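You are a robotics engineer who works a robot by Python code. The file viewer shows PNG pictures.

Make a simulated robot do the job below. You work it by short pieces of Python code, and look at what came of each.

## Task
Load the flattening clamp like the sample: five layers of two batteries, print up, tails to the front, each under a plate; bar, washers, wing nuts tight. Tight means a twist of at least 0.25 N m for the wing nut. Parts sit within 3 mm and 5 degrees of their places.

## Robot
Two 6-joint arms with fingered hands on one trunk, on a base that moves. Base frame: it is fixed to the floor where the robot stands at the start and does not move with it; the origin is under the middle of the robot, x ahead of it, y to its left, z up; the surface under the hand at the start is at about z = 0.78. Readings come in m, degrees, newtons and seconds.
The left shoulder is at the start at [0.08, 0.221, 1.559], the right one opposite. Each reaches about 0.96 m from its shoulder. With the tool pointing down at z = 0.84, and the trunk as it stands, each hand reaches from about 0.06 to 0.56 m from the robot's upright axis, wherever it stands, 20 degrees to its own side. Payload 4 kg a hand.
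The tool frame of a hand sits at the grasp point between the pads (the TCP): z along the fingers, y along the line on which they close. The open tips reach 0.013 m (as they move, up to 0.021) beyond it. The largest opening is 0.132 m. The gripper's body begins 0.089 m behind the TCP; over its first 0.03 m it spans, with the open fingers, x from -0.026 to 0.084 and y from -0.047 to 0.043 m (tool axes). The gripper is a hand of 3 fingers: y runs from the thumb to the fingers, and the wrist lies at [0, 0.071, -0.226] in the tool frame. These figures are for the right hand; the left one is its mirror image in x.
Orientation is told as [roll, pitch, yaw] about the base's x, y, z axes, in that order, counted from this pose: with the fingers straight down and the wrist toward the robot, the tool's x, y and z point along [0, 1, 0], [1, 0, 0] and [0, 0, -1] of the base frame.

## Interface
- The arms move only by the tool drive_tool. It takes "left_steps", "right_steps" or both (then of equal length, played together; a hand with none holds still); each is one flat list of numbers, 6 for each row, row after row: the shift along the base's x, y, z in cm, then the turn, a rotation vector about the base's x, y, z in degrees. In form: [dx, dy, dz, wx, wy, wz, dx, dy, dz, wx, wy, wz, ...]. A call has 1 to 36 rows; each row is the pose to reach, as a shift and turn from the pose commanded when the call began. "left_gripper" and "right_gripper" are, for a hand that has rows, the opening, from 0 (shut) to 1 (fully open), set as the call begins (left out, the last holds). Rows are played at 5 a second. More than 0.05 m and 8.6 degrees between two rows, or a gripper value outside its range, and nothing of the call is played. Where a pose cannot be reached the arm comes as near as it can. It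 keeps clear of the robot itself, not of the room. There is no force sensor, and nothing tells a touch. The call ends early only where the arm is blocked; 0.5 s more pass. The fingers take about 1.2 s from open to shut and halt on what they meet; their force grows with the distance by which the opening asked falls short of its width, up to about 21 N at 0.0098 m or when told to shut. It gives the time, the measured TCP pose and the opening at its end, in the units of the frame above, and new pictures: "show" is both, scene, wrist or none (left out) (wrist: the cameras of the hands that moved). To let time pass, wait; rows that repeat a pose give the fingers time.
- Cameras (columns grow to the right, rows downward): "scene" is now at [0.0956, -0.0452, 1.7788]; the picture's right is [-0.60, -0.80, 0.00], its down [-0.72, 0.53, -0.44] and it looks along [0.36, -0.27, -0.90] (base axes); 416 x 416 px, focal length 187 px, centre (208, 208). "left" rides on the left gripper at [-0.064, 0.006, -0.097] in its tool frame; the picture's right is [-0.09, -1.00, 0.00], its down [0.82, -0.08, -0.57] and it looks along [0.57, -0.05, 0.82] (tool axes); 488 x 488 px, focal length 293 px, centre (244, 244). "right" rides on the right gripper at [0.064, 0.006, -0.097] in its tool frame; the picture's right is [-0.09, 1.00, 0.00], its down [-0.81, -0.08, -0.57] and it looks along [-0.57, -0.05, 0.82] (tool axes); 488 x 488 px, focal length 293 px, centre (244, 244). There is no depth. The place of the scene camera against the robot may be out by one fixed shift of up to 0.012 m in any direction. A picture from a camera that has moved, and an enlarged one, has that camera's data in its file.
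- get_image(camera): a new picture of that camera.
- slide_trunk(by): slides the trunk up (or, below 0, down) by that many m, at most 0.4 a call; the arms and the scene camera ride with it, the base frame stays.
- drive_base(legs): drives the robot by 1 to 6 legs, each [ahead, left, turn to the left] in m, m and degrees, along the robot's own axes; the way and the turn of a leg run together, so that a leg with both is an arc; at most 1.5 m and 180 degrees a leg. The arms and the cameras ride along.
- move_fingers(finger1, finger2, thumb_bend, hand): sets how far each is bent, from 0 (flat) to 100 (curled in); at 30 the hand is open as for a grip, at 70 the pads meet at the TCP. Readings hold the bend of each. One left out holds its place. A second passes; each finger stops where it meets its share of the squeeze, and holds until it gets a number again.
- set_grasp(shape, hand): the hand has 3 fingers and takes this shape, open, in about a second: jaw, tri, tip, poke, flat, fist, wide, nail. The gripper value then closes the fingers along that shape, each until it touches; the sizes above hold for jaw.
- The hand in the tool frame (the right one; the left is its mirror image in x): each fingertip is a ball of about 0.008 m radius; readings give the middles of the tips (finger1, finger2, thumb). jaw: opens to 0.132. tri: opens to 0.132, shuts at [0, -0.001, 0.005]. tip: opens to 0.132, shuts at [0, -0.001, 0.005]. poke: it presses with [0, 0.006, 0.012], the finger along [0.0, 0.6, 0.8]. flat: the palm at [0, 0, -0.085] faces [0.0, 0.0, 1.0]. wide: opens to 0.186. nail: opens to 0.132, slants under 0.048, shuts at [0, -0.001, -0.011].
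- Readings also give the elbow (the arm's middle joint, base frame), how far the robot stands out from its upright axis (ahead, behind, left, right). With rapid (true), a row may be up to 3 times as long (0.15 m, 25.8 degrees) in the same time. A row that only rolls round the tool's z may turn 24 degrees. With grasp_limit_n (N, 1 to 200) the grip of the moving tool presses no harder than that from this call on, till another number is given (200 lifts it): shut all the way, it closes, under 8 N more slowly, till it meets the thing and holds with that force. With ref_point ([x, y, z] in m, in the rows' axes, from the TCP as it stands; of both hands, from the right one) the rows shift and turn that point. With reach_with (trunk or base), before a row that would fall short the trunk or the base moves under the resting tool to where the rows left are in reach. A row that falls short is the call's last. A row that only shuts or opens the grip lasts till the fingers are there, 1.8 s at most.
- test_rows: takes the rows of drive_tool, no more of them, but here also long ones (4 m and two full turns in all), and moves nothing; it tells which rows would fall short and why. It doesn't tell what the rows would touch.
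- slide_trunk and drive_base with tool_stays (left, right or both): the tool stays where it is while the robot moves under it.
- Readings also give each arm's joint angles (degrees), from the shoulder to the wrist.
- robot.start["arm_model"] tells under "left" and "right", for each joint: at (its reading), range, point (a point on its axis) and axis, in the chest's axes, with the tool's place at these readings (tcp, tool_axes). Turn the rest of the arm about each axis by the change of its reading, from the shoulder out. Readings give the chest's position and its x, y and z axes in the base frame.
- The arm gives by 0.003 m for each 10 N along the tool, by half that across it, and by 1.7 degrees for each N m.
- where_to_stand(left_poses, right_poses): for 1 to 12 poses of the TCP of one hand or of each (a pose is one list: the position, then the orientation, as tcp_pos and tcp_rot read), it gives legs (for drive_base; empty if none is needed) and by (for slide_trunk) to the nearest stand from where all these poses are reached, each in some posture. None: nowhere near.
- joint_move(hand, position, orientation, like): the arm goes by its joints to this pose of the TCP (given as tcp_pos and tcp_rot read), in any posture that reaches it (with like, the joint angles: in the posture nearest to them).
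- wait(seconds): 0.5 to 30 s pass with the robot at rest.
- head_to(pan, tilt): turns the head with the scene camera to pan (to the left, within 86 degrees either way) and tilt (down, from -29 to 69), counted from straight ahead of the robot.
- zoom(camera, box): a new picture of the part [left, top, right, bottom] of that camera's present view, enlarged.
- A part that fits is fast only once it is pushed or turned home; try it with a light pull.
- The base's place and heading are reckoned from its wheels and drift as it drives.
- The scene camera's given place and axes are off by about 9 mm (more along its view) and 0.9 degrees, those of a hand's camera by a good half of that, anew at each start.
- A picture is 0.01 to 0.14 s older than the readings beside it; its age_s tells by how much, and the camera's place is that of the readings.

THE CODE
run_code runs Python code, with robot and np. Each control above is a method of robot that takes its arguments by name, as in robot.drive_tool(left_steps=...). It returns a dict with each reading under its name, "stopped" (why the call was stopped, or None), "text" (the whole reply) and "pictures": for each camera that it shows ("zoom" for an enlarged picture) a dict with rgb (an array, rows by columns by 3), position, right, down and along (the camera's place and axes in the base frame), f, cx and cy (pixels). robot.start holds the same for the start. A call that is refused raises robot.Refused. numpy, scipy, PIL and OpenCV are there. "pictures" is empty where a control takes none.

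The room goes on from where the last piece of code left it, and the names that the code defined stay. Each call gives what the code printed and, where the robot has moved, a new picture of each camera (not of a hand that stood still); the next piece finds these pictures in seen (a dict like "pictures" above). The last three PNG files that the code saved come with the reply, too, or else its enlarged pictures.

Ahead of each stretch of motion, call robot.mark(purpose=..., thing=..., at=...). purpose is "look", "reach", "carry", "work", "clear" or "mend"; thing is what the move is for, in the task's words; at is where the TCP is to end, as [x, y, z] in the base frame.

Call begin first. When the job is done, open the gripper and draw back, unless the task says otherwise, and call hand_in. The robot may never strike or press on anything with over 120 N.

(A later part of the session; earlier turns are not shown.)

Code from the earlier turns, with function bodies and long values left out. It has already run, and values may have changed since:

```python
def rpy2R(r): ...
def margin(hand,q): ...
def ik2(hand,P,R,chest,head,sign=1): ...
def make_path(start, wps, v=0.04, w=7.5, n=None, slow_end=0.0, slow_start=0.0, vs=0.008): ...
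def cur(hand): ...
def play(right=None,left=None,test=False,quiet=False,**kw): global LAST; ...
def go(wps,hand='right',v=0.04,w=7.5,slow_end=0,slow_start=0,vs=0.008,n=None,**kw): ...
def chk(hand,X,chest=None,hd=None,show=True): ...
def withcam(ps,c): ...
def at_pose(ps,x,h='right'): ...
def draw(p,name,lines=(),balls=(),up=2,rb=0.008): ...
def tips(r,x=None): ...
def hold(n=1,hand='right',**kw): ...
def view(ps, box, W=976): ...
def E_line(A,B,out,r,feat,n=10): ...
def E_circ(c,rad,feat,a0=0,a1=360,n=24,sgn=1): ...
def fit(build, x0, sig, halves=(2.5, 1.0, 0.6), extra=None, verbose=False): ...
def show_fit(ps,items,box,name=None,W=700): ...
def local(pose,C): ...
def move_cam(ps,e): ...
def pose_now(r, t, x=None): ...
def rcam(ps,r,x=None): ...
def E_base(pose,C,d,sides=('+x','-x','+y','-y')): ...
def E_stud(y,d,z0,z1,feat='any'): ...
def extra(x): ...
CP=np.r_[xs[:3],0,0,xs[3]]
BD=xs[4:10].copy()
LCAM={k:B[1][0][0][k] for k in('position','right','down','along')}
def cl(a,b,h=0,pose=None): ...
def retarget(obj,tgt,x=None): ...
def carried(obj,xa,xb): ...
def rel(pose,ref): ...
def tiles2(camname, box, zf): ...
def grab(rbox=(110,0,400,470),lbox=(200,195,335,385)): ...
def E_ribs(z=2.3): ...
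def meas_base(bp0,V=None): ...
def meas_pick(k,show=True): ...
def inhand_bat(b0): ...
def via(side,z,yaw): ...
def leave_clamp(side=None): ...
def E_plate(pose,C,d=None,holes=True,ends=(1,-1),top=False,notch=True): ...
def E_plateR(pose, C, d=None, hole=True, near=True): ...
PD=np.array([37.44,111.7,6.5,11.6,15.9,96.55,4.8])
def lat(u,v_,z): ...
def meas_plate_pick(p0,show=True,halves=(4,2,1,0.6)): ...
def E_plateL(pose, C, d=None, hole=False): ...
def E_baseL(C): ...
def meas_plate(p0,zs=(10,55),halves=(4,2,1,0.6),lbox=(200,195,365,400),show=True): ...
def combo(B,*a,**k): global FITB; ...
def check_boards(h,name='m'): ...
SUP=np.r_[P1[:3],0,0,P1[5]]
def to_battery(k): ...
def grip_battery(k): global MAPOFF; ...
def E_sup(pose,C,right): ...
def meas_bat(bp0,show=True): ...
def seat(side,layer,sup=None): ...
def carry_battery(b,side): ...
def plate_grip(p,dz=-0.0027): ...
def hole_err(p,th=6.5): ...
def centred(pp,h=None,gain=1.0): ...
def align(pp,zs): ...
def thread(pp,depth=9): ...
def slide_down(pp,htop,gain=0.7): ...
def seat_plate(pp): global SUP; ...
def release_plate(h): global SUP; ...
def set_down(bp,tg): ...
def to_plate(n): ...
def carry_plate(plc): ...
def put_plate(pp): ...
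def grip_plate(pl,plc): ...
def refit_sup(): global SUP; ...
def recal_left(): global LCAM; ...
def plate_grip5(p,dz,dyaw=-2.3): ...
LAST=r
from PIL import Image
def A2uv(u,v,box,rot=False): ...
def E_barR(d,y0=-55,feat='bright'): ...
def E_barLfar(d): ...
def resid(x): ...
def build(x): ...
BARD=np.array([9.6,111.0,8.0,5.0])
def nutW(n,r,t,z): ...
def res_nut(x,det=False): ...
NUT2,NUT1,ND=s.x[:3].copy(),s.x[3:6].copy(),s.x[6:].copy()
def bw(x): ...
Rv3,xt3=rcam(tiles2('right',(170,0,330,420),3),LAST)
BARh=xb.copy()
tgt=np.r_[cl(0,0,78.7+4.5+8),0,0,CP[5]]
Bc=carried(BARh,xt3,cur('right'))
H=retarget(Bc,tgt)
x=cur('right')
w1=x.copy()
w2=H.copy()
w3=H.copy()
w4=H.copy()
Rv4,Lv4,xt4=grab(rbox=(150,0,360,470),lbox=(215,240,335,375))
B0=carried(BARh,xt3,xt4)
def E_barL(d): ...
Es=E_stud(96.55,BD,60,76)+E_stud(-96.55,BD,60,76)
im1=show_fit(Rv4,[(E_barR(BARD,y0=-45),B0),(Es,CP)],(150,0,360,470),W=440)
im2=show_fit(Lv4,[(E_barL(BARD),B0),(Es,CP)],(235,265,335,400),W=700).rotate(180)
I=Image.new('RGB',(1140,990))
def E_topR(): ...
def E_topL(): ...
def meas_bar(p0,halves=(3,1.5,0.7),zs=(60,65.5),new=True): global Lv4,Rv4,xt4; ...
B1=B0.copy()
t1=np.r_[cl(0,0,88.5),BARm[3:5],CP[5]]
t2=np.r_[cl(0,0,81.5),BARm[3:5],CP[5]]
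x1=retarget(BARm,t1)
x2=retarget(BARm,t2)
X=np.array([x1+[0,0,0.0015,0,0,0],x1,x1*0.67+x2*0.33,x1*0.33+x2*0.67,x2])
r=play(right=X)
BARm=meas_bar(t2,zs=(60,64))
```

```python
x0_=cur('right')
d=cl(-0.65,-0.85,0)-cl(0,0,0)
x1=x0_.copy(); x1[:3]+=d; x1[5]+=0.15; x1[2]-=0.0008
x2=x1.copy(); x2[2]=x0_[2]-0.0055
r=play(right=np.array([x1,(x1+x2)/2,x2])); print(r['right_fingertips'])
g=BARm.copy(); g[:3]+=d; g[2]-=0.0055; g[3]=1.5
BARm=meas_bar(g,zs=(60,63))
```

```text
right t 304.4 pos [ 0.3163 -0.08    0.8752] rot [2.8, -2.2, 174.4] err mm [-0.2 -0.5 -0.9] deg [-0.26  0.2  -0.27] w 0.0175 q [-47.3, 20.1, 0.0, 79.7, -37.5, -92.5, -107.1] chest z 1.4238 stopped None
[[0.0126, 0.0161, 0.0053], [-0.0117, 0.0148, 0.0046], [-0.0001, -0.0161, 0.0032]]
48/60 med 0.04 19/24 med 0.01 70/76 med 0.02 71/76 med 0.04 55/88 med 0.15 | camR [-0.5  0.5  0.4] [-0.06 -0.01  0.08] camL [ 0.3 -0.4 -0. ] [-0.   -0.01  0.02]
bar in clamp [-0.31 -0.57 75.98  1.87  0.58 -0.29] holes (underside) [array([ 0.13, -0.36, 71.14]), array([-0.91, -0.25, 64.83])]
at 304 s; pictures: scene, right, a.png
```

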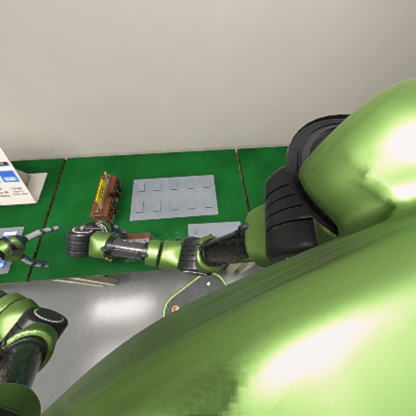

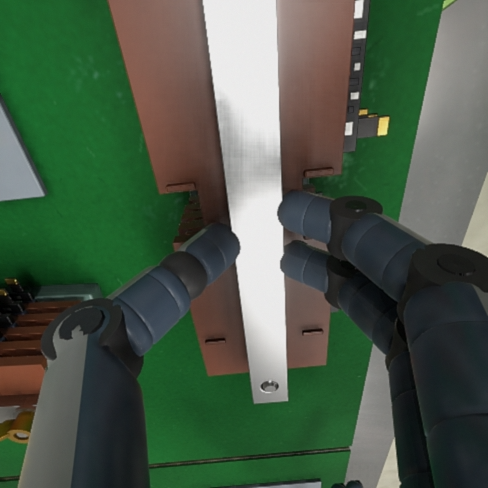

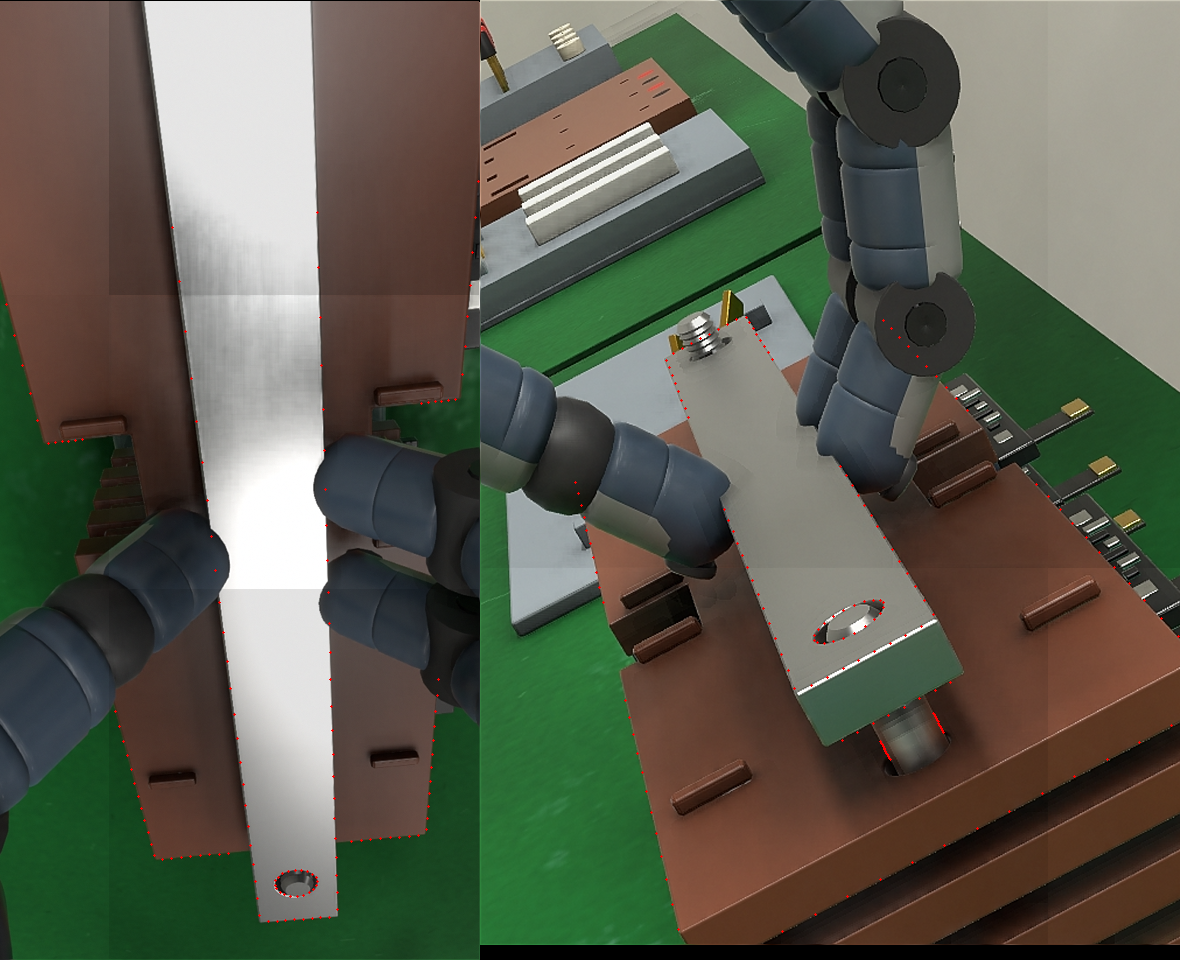

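```python
x0_=cur('right'); x2=x0_.copy(); x2[2]-=0.0045
r=play(right=np.array([(x0_+x2)/2,x2])); print(r['right_fingertips'])
robot.mark(purpose='clear',thing='bar',at=[float(a) for a in x2[:3]])
r=hold(1,right_gripper=0.028/0.132); print(r['right_fingertips'])
g=np.r_[cl(0,0,67),0,0,CP[5]]
BARm=meas_bar(g,zs=(69,76))
```

```text
right t 305.2 pos [ 0.3162 -0.0805  0.8706] rot [2.8, -2.2, 174.4] err mm [-0.3 -1.  -1. ] deg [-0.26  0.2  -0.27] w 0.0175 q [-47.2, 20.1, 0.0, 79.0, -37.5, -91.9, -106.7] chest z 1.4238 stopped None
[[0.0126, 0.0161, 0.0053], [-0.0117, 0.0148, 0.0046], [-0.0001, -0.0161, 0.0032]]
right t 306.6 pos [ 0.3165 -0.0792  0.8715] rot [2.8, -2.2, 174.4] err mm [-0.   0.3 -0.1] deg [-0.26  0.2  -0.27] w 0.0275 q [-47.2, 20.1, 0.0, 78.7, -37.5, -91.8, -106.6] chest z 1.4238 stopped None
[[0.0123, 0.0214, 0.0063], [-0.0113, 0.0198, 0.0053], [0.0006, -0.0223, 0.004]]
38/60 med 0.04 11/24 med 0.31 71/76 med 0.02 69/76 med 0.05 60/88 med 0.17 | camR [-0.6  0.6 -0.4] [0.03 0.02 0.12] camL [ 0.2 -0.4  0.2] [-0.01 -0.03  0.  ]
bar in clamp [-0.59 -0.41 67.01 -0.02  0.05  0.12] holes (underside) [array([-0.8 , -0.41, 58.98]), array([-0.39, -0.41, 59.04])]
at 307 s; pictures: scene, right, a.png
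```

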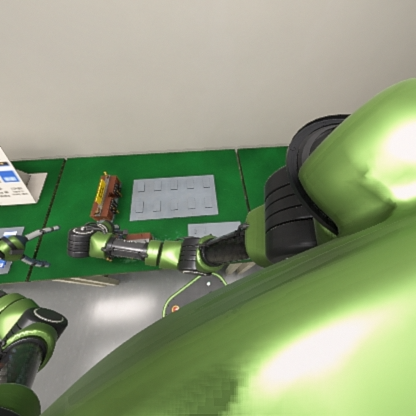

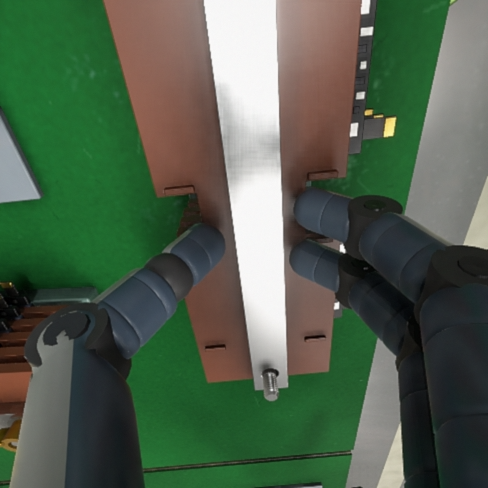

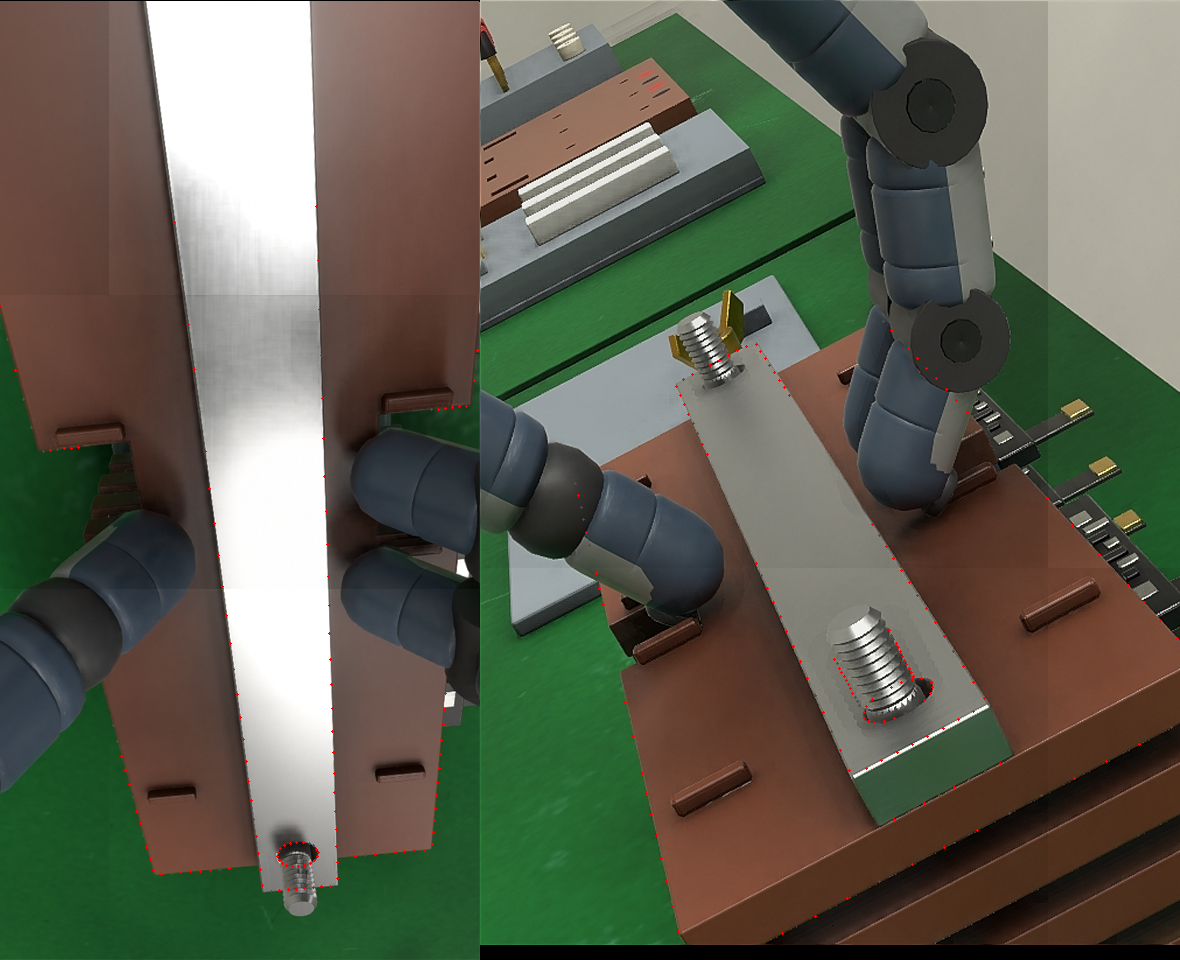

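```python
BARP=BARm.copy()
am=robot.start['arm_model']['right']
print({k:(v if not isinstance(v,list) else v) for k,v in am.items()} if isinstance(am,dict) else am)
ch=np.array(LAST['chest position'])
def yawscan(P,chz,roll=0,pitch=0,hand='right'):
    c=ch.copy(); c[2]=chz; out=''
    for yaw in range(0,360,10):
        q,ok,rel_=ik2(hand,P,rpy2R([roll,pitch,yaw]),c,25.2); m=margin(hand,q) if ok else -99
        out+= '#' if m>=8 else ('+' if m>=3 else '.')
    return out
W1=np.array([0.2697,-0.4615,0.791]); W2=np.array([0.2684,-0.5786,0.791])
print(' '*14+'0        90       180      270')
for nm,P in (('W1',W1),('W2',W2),('N1',np.r_[NUT1[:2],0.801]),('N2',np.r_[NUT2[:2],0.801]),('SL',cl(0,96.55,88)),('SR',cl(0,-96.55,88))):
    for chz in (1.424,1.48,1.53,1.58):
        print('%-4s %.3f   '%(nm,chz),yawscan(P,chz))
```

```text
{'at': [0.0, 38.69, 0.0, 37.41, 0.0, -115.96, 0.01], 'range': [[-107.0, 107.0], [-66.0, 124.0], [0.0, 0.0], [2.0, 147.0], [-164.0, 164.0], [-115.0, 115.0], [-172.0, 172.0]], 'point': [[0.0739, -0.2195, 0.1042], [0.0743, -0.2196, 0.0006], [0.145, -0.2196, -0.087], [0.3393, -0.2198, -0.2674], [0.4367, -0.2198, -0.3302], [0.6626, -0.2199, -0.3852], [0.618, -0.2199, -0.4391]], 'axis': [[0.0037, -0.0008, -1.0], [0.0, -1.0, 0.0008], [0.0, 0.0, 0.0], [0.0, -1.0, 0.0008], [0.9716, -0.0002, -0.2366], [0.0, -1.0, 0.0008], [-0.6381, -0.0007, -0.77]], 'slides': [False, False, False, False, False, False, False], 'tcp': [0.5933, -0.2201, -0.6112], 'tool_axes': [[0.0, 1.0, -0.0009], [1.0, 0.0, 0.0061], [0.0061, -0.0009, -1.0]]}
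              0        90       180      270
W1   1.424    ..........+#########+.#########+....
W1   1.480    ........+############.###########+..
W1   1.530    ++..+++##############.#############+
W1   1.580    #####################+##############
W2   1.424    ......+##########.##########+.......
W2   1.480    ....++###########.###########++.....
W2   1.530    +++##############.##############++++
W2   1.580    #################.##################
N1   1.424    ...........+##########.#########+...
N1   1.480    ..........+###########.###########+.
N1   1.530    ++.....++#############.#############
N1   1.580    ######################.#############
N2   1.424    .........+#########.#########+......
N2   1.480    .......+###########.###########+....
N2   1.530    ....++#############.#############++.
N2   1.580    ###################.################
SL   1.424    ##..........############..+#########
SL   1.480    ...............#########+.##########
SL   1.530    ..................######+.#######...
SL   1.580    .....................####.###.......
SR   1.424    ...............+#######+.+#######+..
SR   1.480    ..............#########+.+#########.
SR   1.530    +...........+###########.+##########
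SR   1.580    ##++.....++#############.###########
at 307 s; pictures: none, as the robot has not moved
```

```python
def yawscan2(P,c,hd,roll=0,pitch=0,hand='right'):
    out=''
    for yaw in range(0,360,10):
        q,ok,rel_=ik2(hand,P,rpy2R([roll,pitch,yaw]),np.array(c,float),hd); m=margin(hand,q) if ok else -99
        out+= '#' if m>=8 else ('+' if m>=3 else '.')
    return out
print(' '*24+'0        90       180      270')
for c,hd in (((-0.066,-0.384,1.58),25.2),((-0.066,-0.10,1.58),25.2),((-0.03,0.0,1.58),0),((-0.03,0.10,1.58),0)):
    print(c,hd)
    for nm,P in (('SL',cl(0,96.55,88)),('SR',cl(0,-96.55,88))):
        for pit in (0,-7,-14):
            print('%-4s %4d              '%(nm,pit),yawscan2(P,c,hd,0,pit))
print(rpy2R([0,-14,0]))
```

```text
0        90       180      270
(-0.066, -0.384, 1.58) 25.2
SL      0               ......................###.###.......
SL     -7               ....................................
SL    -14               ....................................
SR      0               ##+++...+++#############.###########
SR     -7               ###+++++++#############+.+##########
SR    -14               #######################+.+##########
(-0.066, -0.1, 1.58) 25.2
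SL      0               +.........+############.############
SL     -7               #++.....++############+.+###########
SL    -14               ###+++++##############+.+###########
SR      0               ........+###########.############+..
SR     -7               .....++#############.+############++
SR    -14               ##+################+..##############
(-0.03, 0.0, 1.58) 0
SL      0               .........+############.############+
SL     -7               ++.....++############+.+############
SL    -14               ##++++###############+.+############
SR      0               ......+############.###########+....
SR     -7               ....++############+.#############+..
SR    -14               +++###############..+##############+
(-0.03, 0.1, 1.58) 0
SL      0               ........+###########..###########+..
SL     -7               ......++############..############++
SL    -14               #++++###############..##############
SR      0               ....+###########+.###########+......
SR     -7               ..++############..############++....
SR    -14               +###############..###############+++
[[ 0.          0.97029573  0.2419219 ]
 [ 1.          0.          0.        ]
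 [ 0.          0.2419219  -0.97029573]]
at 307 s; pictures: none, as the robot has not moved
```

```python
x=cur('right')
YW=174.8
Hh=np.r_[W1[0],W1[1]+0.001,0.835,0,0,YW]
w1=x.copy(); w1[2]=0.892; w1[1]-=0.004
w2=np.r_[0.305,-0.17,0.912,1,-1,YW]
w3=np.r_[0.28,-0.36,0.89,0,0,YW]
X=make_path(x,[w1,w2,w3,Hh],v=0.04,slow_start=0.004,vs=0.008); chk('right',X); print(X[:,1:3].round(3).tolist())
robot.mark(purpose='reach',thing='washer',at=[float(W1[0]),float(W1[1]),0.791])
r=play(right=X)
LAST=robot.set_grasp(shape='nail',hand='right')
x=Hh.copy(); x[2]=0.802
r=go([x],v=0.007,right_gripper=0.16); print(r['right_fingertips'],r['right_bend'])
Rv,xt=rcam(tiles2('right',(170,130,380,340),4),LAST); print(xt)
xw,q=fit(lambda x:[(Rv,[E_circ([0,0,0],10.65,'bright',n=28),E_circ([0,0,0],4.43,'bright',n=16,sgn=-1)],np.r_[x[:3],0,0,0])],W1,[.002,.002,.001],verbose=True); print(xw.round(4))
draw(view(Rv,(170,130,380,340)),'a',balls=tips(r,xt),up=1,lines=[[xw+0.01065*np.array([np.cos(a),np.sin(a),0]) for a in np.linspace(0,6.29,40)]])
```

```text
right [24, 22, 20, 19, 18, 18, 19, 20, 23, 19, 17, 18, 19, 20] last q [ -18  -38    0  127  -32  -63 -124]
[[-0.08, 0.874], [-0.081, 0.883], [-0.089, 0.897], [-0.117, 0.906], [-0.155, 0.911], [-0.194, 0.911], [-0.233, 0.909], [-0.272, 0.905], [-0.31, 0.899], [-0.349, 0.892], [-0.386, 0.882], [-0.421, 0.864], [-0.45, 0.843], [-0.461, 0.835]]
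right t 310.0 pos [ 0.2702 -0.4592  0.8352] rot [0.3, -0.3, 174.8] err mm [0.5 1.3 0.2] deg [-0.27  0.33  0.  ] w 0.0261 q [-19.0, -38.2, 0.0, 127.2, -32.7, -64.7, -122.9] chest z 1.4244 stopped None
right t 312.9 pos [ 0.2701 -0.4615  0.8027] rot [0.4, -0.2, 174.8] err mm [ 0.4 -1.   0.7] deg [-0.38  0.24  0.  ] w 0.0257 q [-18.6, -37.7, 0.0, 121.4, -34.1, -60.1, -119.9] chest z 1.4244 stopped None
[[0.0115, 0.0215, -0.0106], [-0.0119, 0.0208, -0.0109], [0.0, -0.0209, -0.0121]] [67.0, 67.0, 48.0]
[  0.27011511  -0.4613228    0.80245026   0.34245966  -0.19439803 174.7884383 ]
44/44 med 0.04 sd [0.     0.0002 0.0002]
[ 0.2692 -0.46    0.7905]
at 313 s; pictures: scene, right, a.png
```

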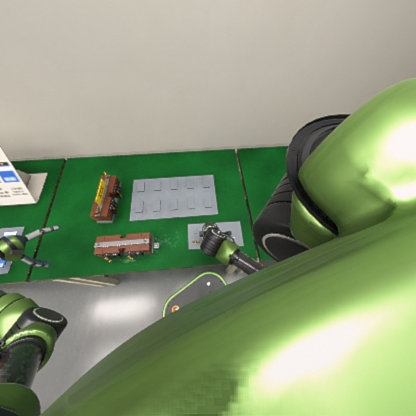

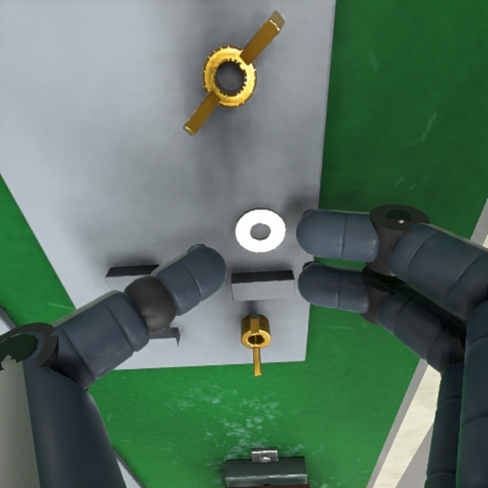

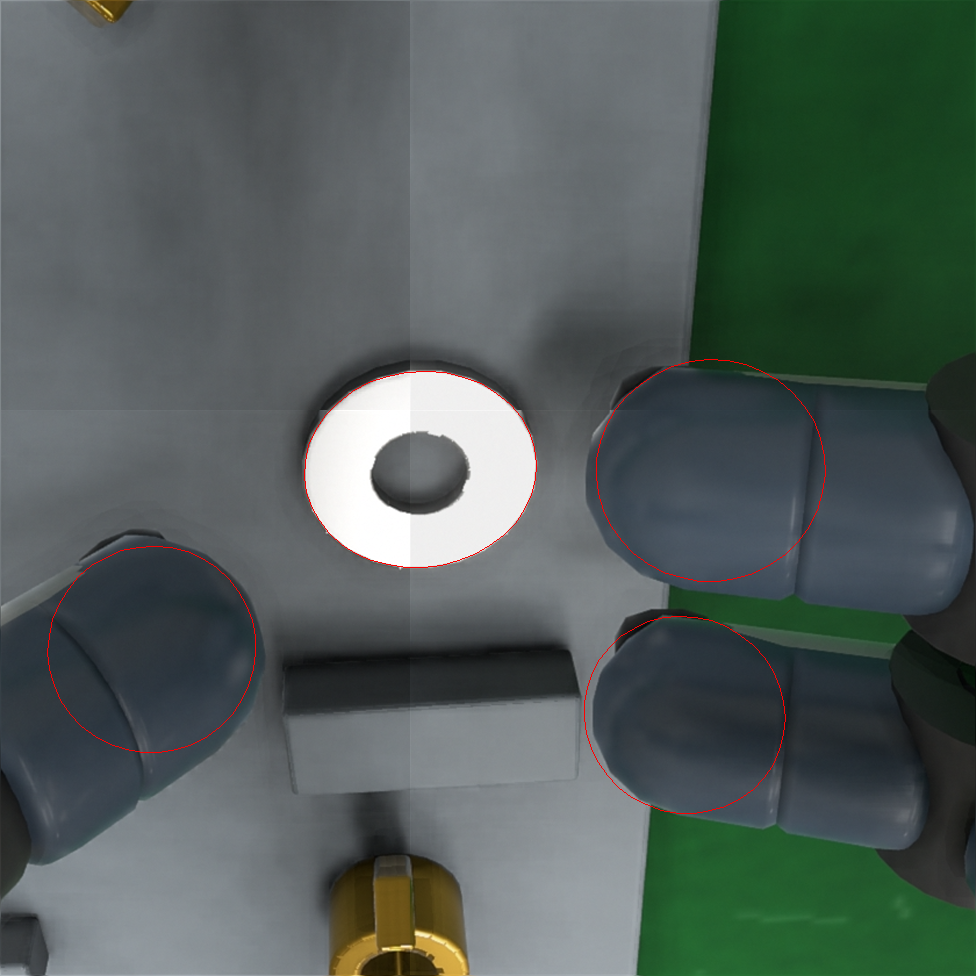

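```python
W1=xw.copy()
def E_wash(feat='bright'): return [E_circ([0,0,0],10.65,feat,n=28),E_circ([0,0,0],4.43,feat,n=16,sgn=-1)]
off=cur('right')[:3]-xt[:3]
G=np.r_[W1[0]+0.0002+off[0]*0.5,W1[1]+0.0018,0.7845,0,0,YW]
x=cur('right'); a=G.copy(); a[2]=0.797; b=G.copy(); b[2]=0.792; c=G.copy(); c[2]=0.788; d=G.copy(); d[2]=0.786
robot.mark(purpose='reach',thing='washer',at=[float(v) for v in G[:3]])
r=play(right=np.array([a,b,c,d,G])); print(r['right_fingertips'],r['right_bend'])
Rv,xt=rcam(tiles2('right',(170,170,380,380),4),LAST); print(xt)
xw,q=fit(lambda x:[(Rv,E_wash(),np.r_[x[:3],0,0,0])],W1,[.002,.002,.002],verbose=True); print(xw.round(4),'washer - tcp',((xw-xt[:3])*1000).round(1))
draw(view(Rv,(170,170,380,380)),'a',balls=tips(r,xt),up=1,lines=[[xw+0.01065*np.array([np.cos(a),np.sin(a),0]) for a in np.linspace(0,6.29,40)]])
```

```text
right t 314.3 pos [ 0.2684 -0.4598  0.7854] rot [0.4, -0.2, 174.8] err mm [-0.8 -1.6  0.9] deg [-0.38  0.24  0.  ] w 0.0214 q [-19.3, -36.9, 0.0, 118.0, -35.2, -58.3, -117.6] chest z 1.4244 stopped None
[[0.0115, 0.0194, -0.0118], [-0.0123, 0.0191, -0.0113], [0.0006, -0.0191, -0.012]] [69.0, 69.0, 48.0]
[  0.26922299  -0.45918307   0.78464089   0.37864845  -0.17314084 174.84005246]
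44/44 med 0.04 sd [0.     0.0002 0.0002]
[ 0.2687 -0.4597  0.7901] washer - tcp [-0.5 -0.5  5.4]
at 314 s; pictures: scene, right, a.png
```

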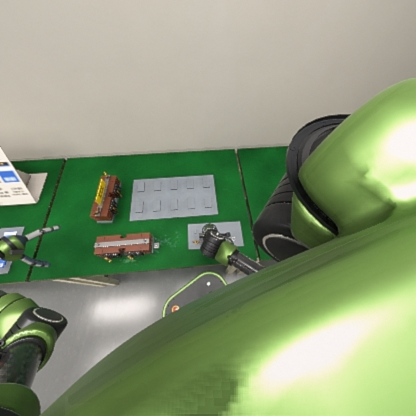

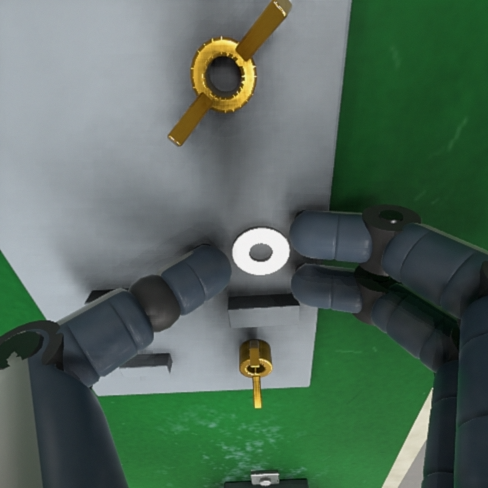

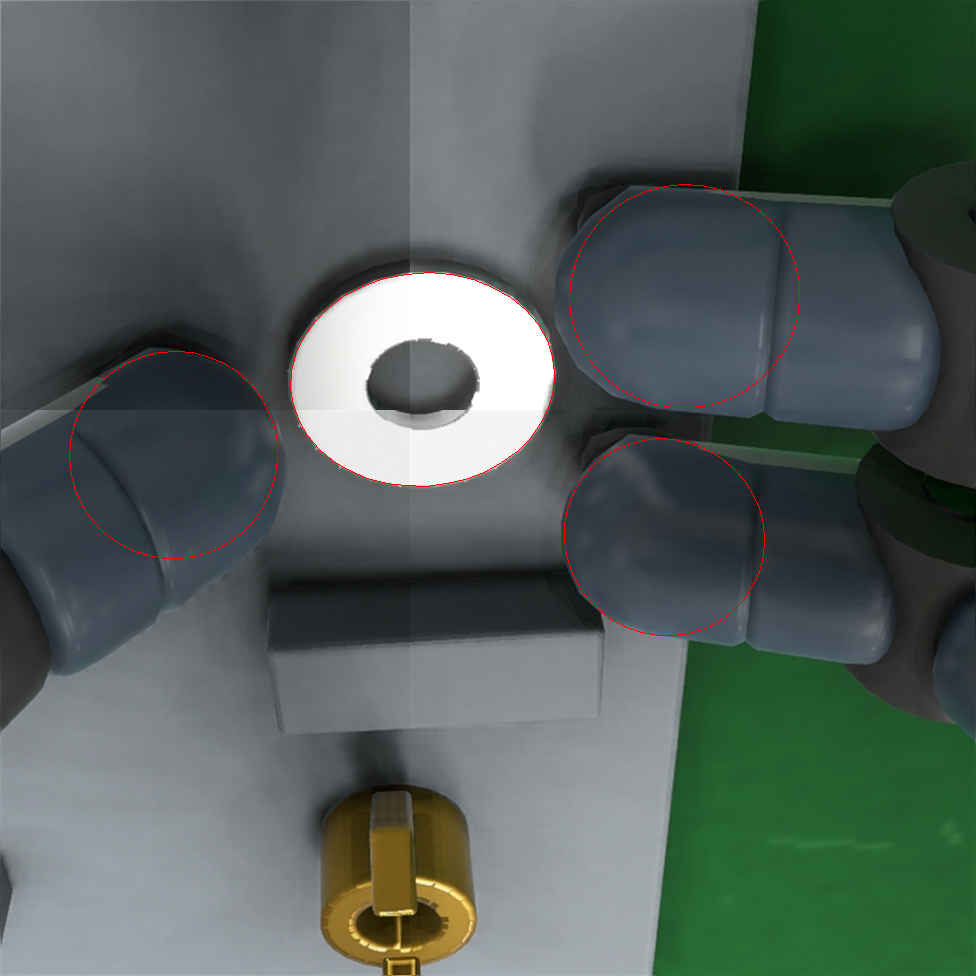

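```python
x=cur('right'); x[2]-=0.0015
r=play(right=np.array([x])); print(r['right_fingertips'],r['right_bend'])
Rv,xt=rcam([robot.get_image(camera='right')['pictures']['right'],robot.zoom(camera='right',box=[215,205,305,295])['pictures']['zoom']],LAST)
xw,q=fit(lambda x:[(Rv,E_wash(),np.r_[x[:3],0,0,0])],xw,[.002,.002,.002]); print(q,'washer - tcp',((xw-xt[:3])*1000).round(1))
r=hold(1,right_gripper=0.0,grasp_limit_n=5); print(r['right_fingertips'],r['right_bend'])
Rv,xt=rcam(tiles2('right',(190,180,340,330),5),LAST); print(xt)
draw(view(Rv,(190,180,340,330)),'a',balls=tips(r,xt),up=1,lines=[[xw+0.01065*np.array([np.cos(a),np.sin(a),0]) for a in np.linspace(0,6.29,40)]])
```

```text
right t 314.6 pos [ 0.2684 -0.4598  0.7852] rot [0.3, 0.0, 174.8] err mm [-0.8 -1.6  2.2] deg [-0.3   0.03 -0.  ] w 0.0215 q [-19.4, -36.9, 0.0, 117.9, -35.4, -58.3, -117.4] chest z 1.4244 stopped None
[[0.0115, 0.0194, -0.0118], [-0.0123, 0.0191, -0.0113], [0.0006, -0.0191, -0.012]] [69.0, 69.0, 48.0]
44/44 med 0.04 washer - tcp [-0.5 -0.4  5.4]
right t 316.0 pos [ 0.2689 -0.4603  0.7843] rot [0.4, -0.2, 174.8] err mm [-0.3 -2.1  1.3] deg [-0.38  0.24  0.  ] w 0.0103 q [-19.4, -36.9, 0.0, 117.8, -35.4, -58.3, -117.3] chest z 1.4243 stopped None
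[[0.0114, 0.0119, -0.0108], [-0.012, 0.0123, -0.0112], [0.0002, -0.0119, -0.0132]] [73.0, 72.0, 54.0]
[  0.26887947  -0.45944137   0.78375234   0.33604633  -0.18218476 174.80817269]
at 316 s; pictures: scene, right, a.png
```

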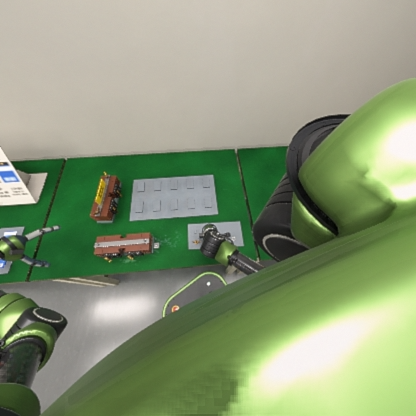

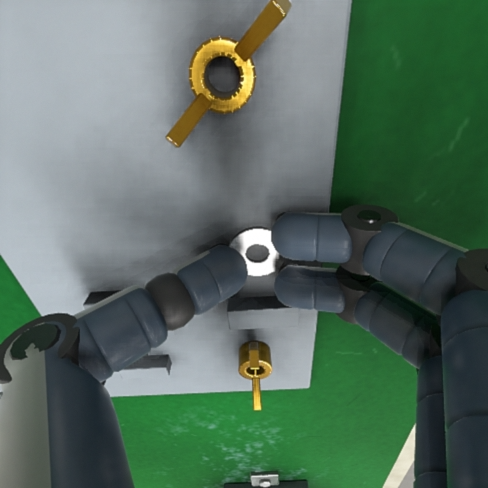

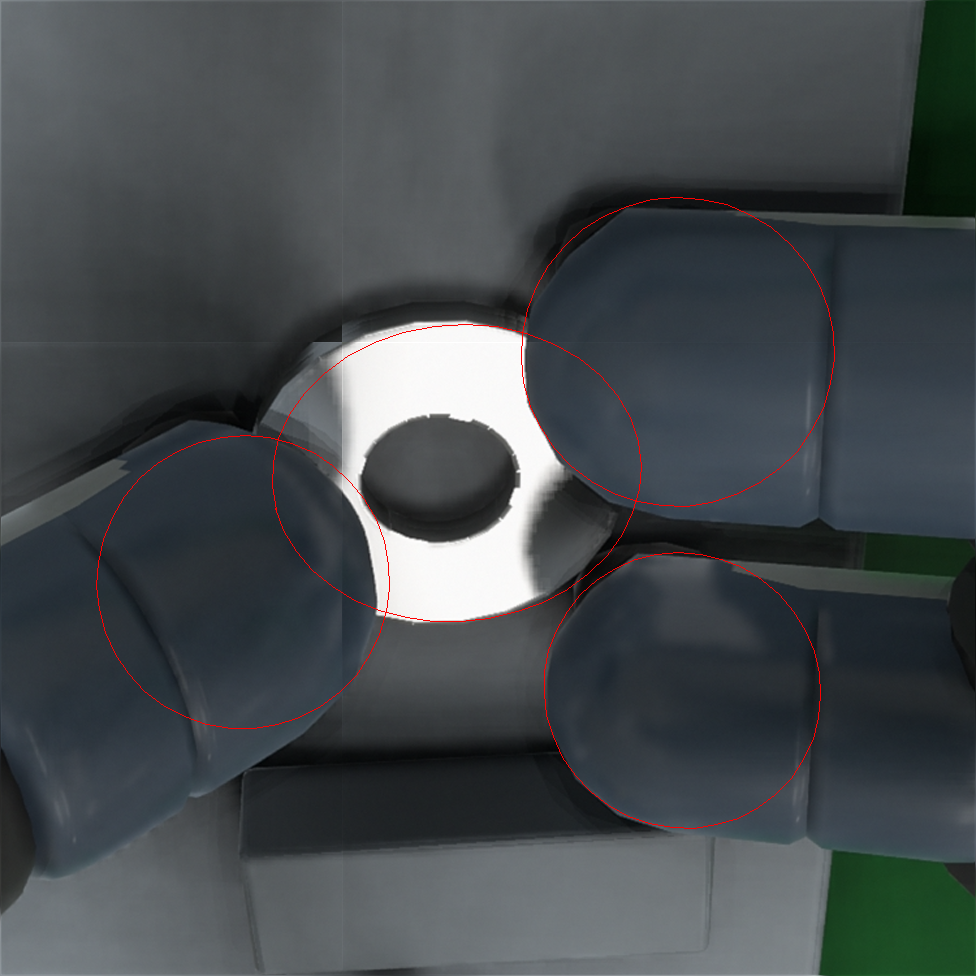

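```python
x=cur('right')
X=np.array([x+[0,0,dz,0,0,0] for dz in (0.004,0.012,0.020,0.026)])
robot.mark(purpose='carry',thing='washer',at=[float(v) for v in cl(0,96.55,70)])
r=play(right=X); print(r['right_fingertips'],r['right_bend'])
Rv,xt=rcam(tiles2('right',(190,180,340,330),5),LAST); print(xt)
Image.fromarray(view(Rv,(190,180,340,330))['rgb']).save('a.png')
Lv=withcam(tiles2('left',(260,300,340,380),6),LCAM)
Image.fromarray(view(Lv,(262,325,322,385))['rgb']).rotate(180).save('b.png')
```

```text
right t 317.3 pos [ 0.2684 -0.4593  0.808 ] rot [0.4, -0.2, 174.8] err mm [-0.8 -1.1 -1. ] deg [-0.38  0.24  0.  ] w 0.0095 q [-19.6, -37.7, 0.0, 122.4, -34.2, -61.5, -119.6] chest z 1.4244 stopped None
[[0.0114, 0.0119, -0.0108], [-0.012, 0.0123, -0.0112], [-0.0002, -0.0126, -0.0116]] [73.0, 72.0, 54.0]
[  0.26894986  -0.45890351   0.80866903   0.36556631  -0.1901377  174.80853622]
at 317 s; pictures: scene, right, a.png, b.png
```

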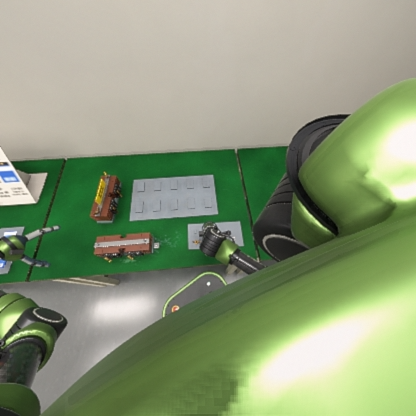

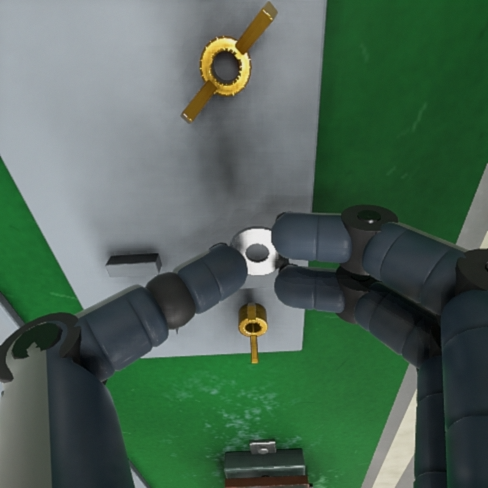

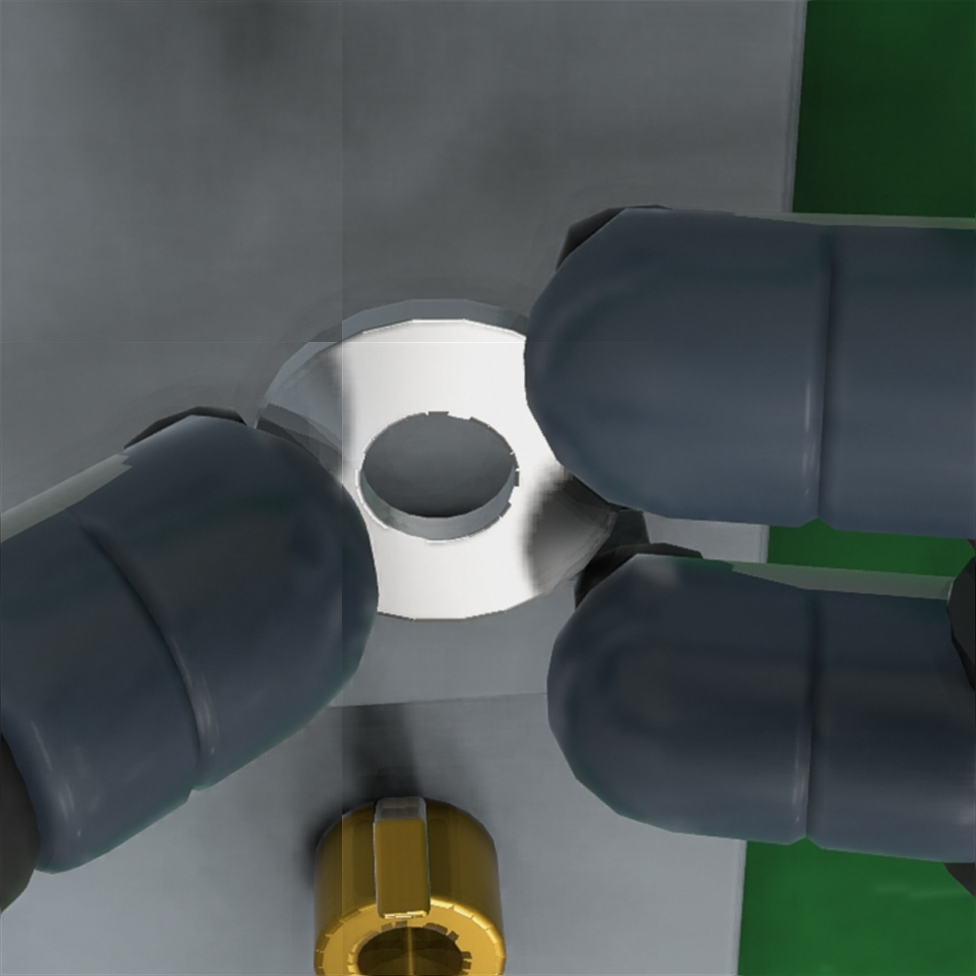

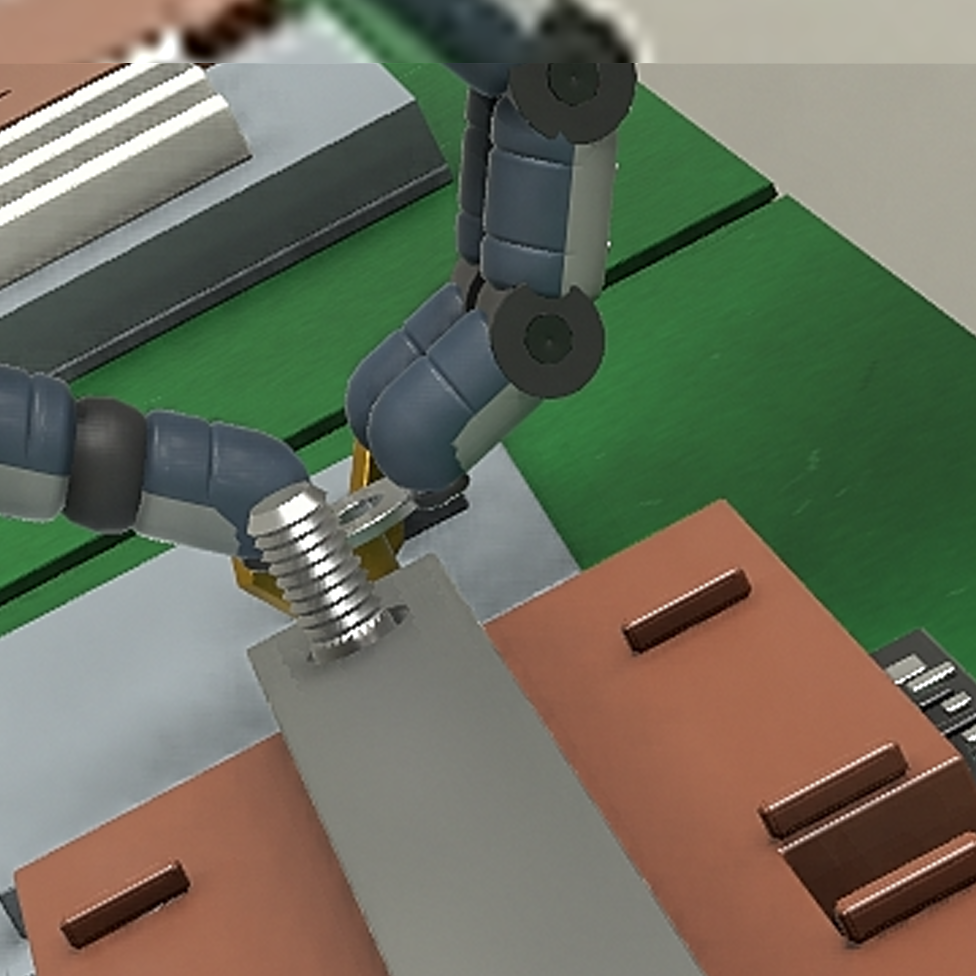

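```python
WD=np.array([10.65,4.43,1.7])
def E_washH():
    # in-hand washer as the right camera sees it (washer frame turned with the clamp: +y = left)
    return [E_circ([0,0,0],WD[0],'bright',a0=-115,a1=-65,n=10),E_circ([0,0,0],WD[0],'bright',a0=75,a1=115,n=10),E_circ([0,0,0],WD[1],'bright',n=24,sgn=-1)]
p0=np.r_[xt[:3]+[0.0005,-0.0005,0.0055],0,0,CP[5]]
pw,q=fit(lambda x:[(Rv,E_washH(),x)],p0,[.002,.002,.002,2,2,.01],verbose=True); print(pw.round(4),'washer - tcp',((pw[:3]-xt[:3])*1000).round(1))
WH=(pw.copy(),xt.copy())
tgt=cl(0,96.55,78.7+4+WD[2])
x=cur('right'); H=x.copy(); H[:3]=tgt-(pw[:3]-xt[:3])
w1=x.copy(); w1[:3]=[0.275,-0.42,0.86]
w2=x.copy(); w2[:3]=[0.293,-0.28,0.895]
w3=x.copy(); w3[:3]=[0.316,-0.07,0.90]
w4=H.copy(); w4[:3]+=[-0.001,-0.012,0.010]
X=make_path(x,[w1,w2,w3,w4,H],v=0.034,slow_end=0.008,slow_start=0.003,vs=0.007)
print(len(X)); chk('right',X); print(X[:,1:3].round(3).tolist())
robot.mark(purpose='carry',thing='washer',at=[float(v) for v in H[:3]-[0,0,0.009]])
r=play(right=X); print(r['right_fingertips'])
Rv,Lv,xt=grab(rbox=(150,40,370,360),lbox=(235,265,320,350))
pw=carried(WH[0],WH[1],xt)
Es=E_stud(96.55,BD,68,77)+[E_circ([0,96.55,78.7],2.9,'any')]
im1=show_fit(Rv,[(E_washH(),pw),(Es,CP)],(190,170,330,310),W=590)
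im2=show_fit(Lv,[(E_wash(),pw),(Es,CP)],(245,275,305,335),W=590).rotate(180)
I=Image.new('RGB',(1180,590)); I.paste(im1,(0,0)); I.paste(im2,(590,0)); I.save('a.png')
```

```text
44/44 med 0.05 sd [0.0001 0.0006 0.0008 0.7741 0.837  0.01  ]
[ 0.2696 -0.4611  0.8164 -1.4122  1.0969 -5.1945] washer - tcp [ 0.7 -2.2  7.7]
21
right [25, 24, 22, 19, 19, 20, 22, 25, 23, 21, 20, 20, 20, 21, 22, 24, 27, 29, 30, 31, 32] last q [-49  35   0  55 -39 -83 -98]
[[-0.457, 0.811], [-0.454, 0.818], [-0.447, 0.831], [-0.431, 0.851], [-0.403, 0.868], [-0.373, 0.879], [-0.341, 0.887], [-0.309, 0.892], [-0.276, 0.895], [-0.243, 0.897], [-0.211, 0.898], [-0.178, 0.899], [-0.145, 0.899], [-0.113, 0.9], [-0.08, 0.9], [-0.047, 0.898], [-0.019, 0.893], [-0.002, 0.887], [0.006, 0.883], [0.01, 0.878], [0.012, 0.877]]
right t 322.4 pos [0.3242 0.0103 0.8761] rot [0.1, -0.3, 174.8] err mm [ 0.5 -1.4 -0.4] deg [-0.07  0.31  0.  ] w 0.0086 q [-49.8, 34.0, 0.0, 57.3, -39.4, -84.7, -98.3] chest z 1.4246 stopped None
[[0.0116, 0.0135, -0.0105], [-0.0122, 0.0129, -0.0093], [-0.0002, -0.0124, -0.0126]]
at 322 s; pictures: scene, right, a.png
```

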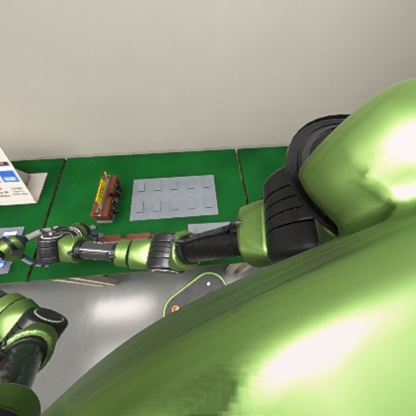

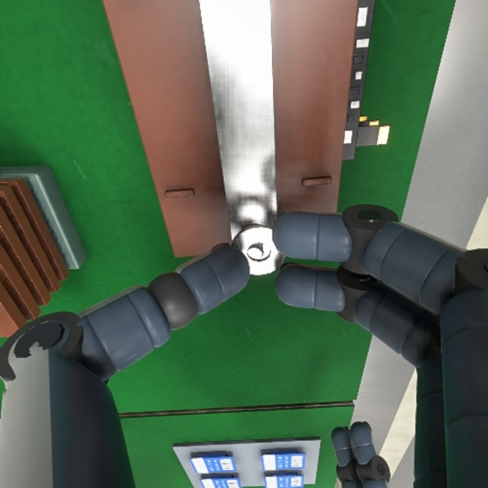

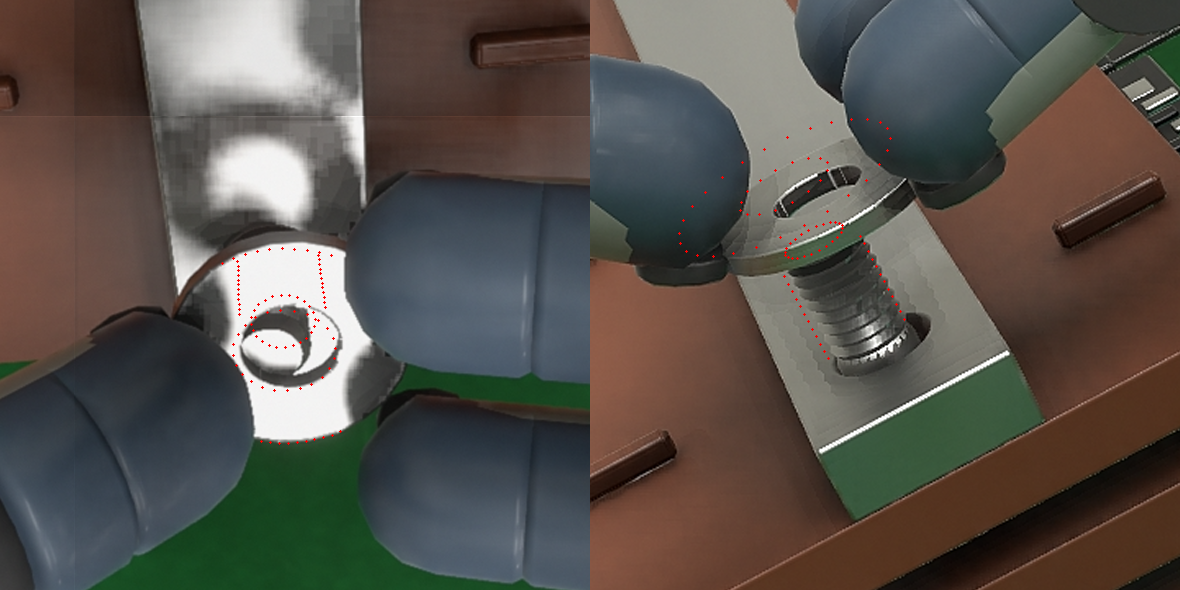

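```python
Rv,Lv,xt=Rv,Lv,xt
Rz=move_cam(at_pose(tiles2('right',(215,205,297,287),6),xt),np.zeros(6))
vr=view(Rz,(215,205,297,287),W=976); vl=view(Lv,(255,295,295,335),W=976)
Image.fromarray(vr['rgb']).save('a.png'); Image.fromarray(vl['rgb']).rotate(180).save('b.png')
o=[(Rv[0],190+291/590*140,170+346/590*140),(Lv[0],245+(590-227)/590*60,275+(590-192)/590*60)]
```

```text
at 322 s; pictures: a.png, b.png
```

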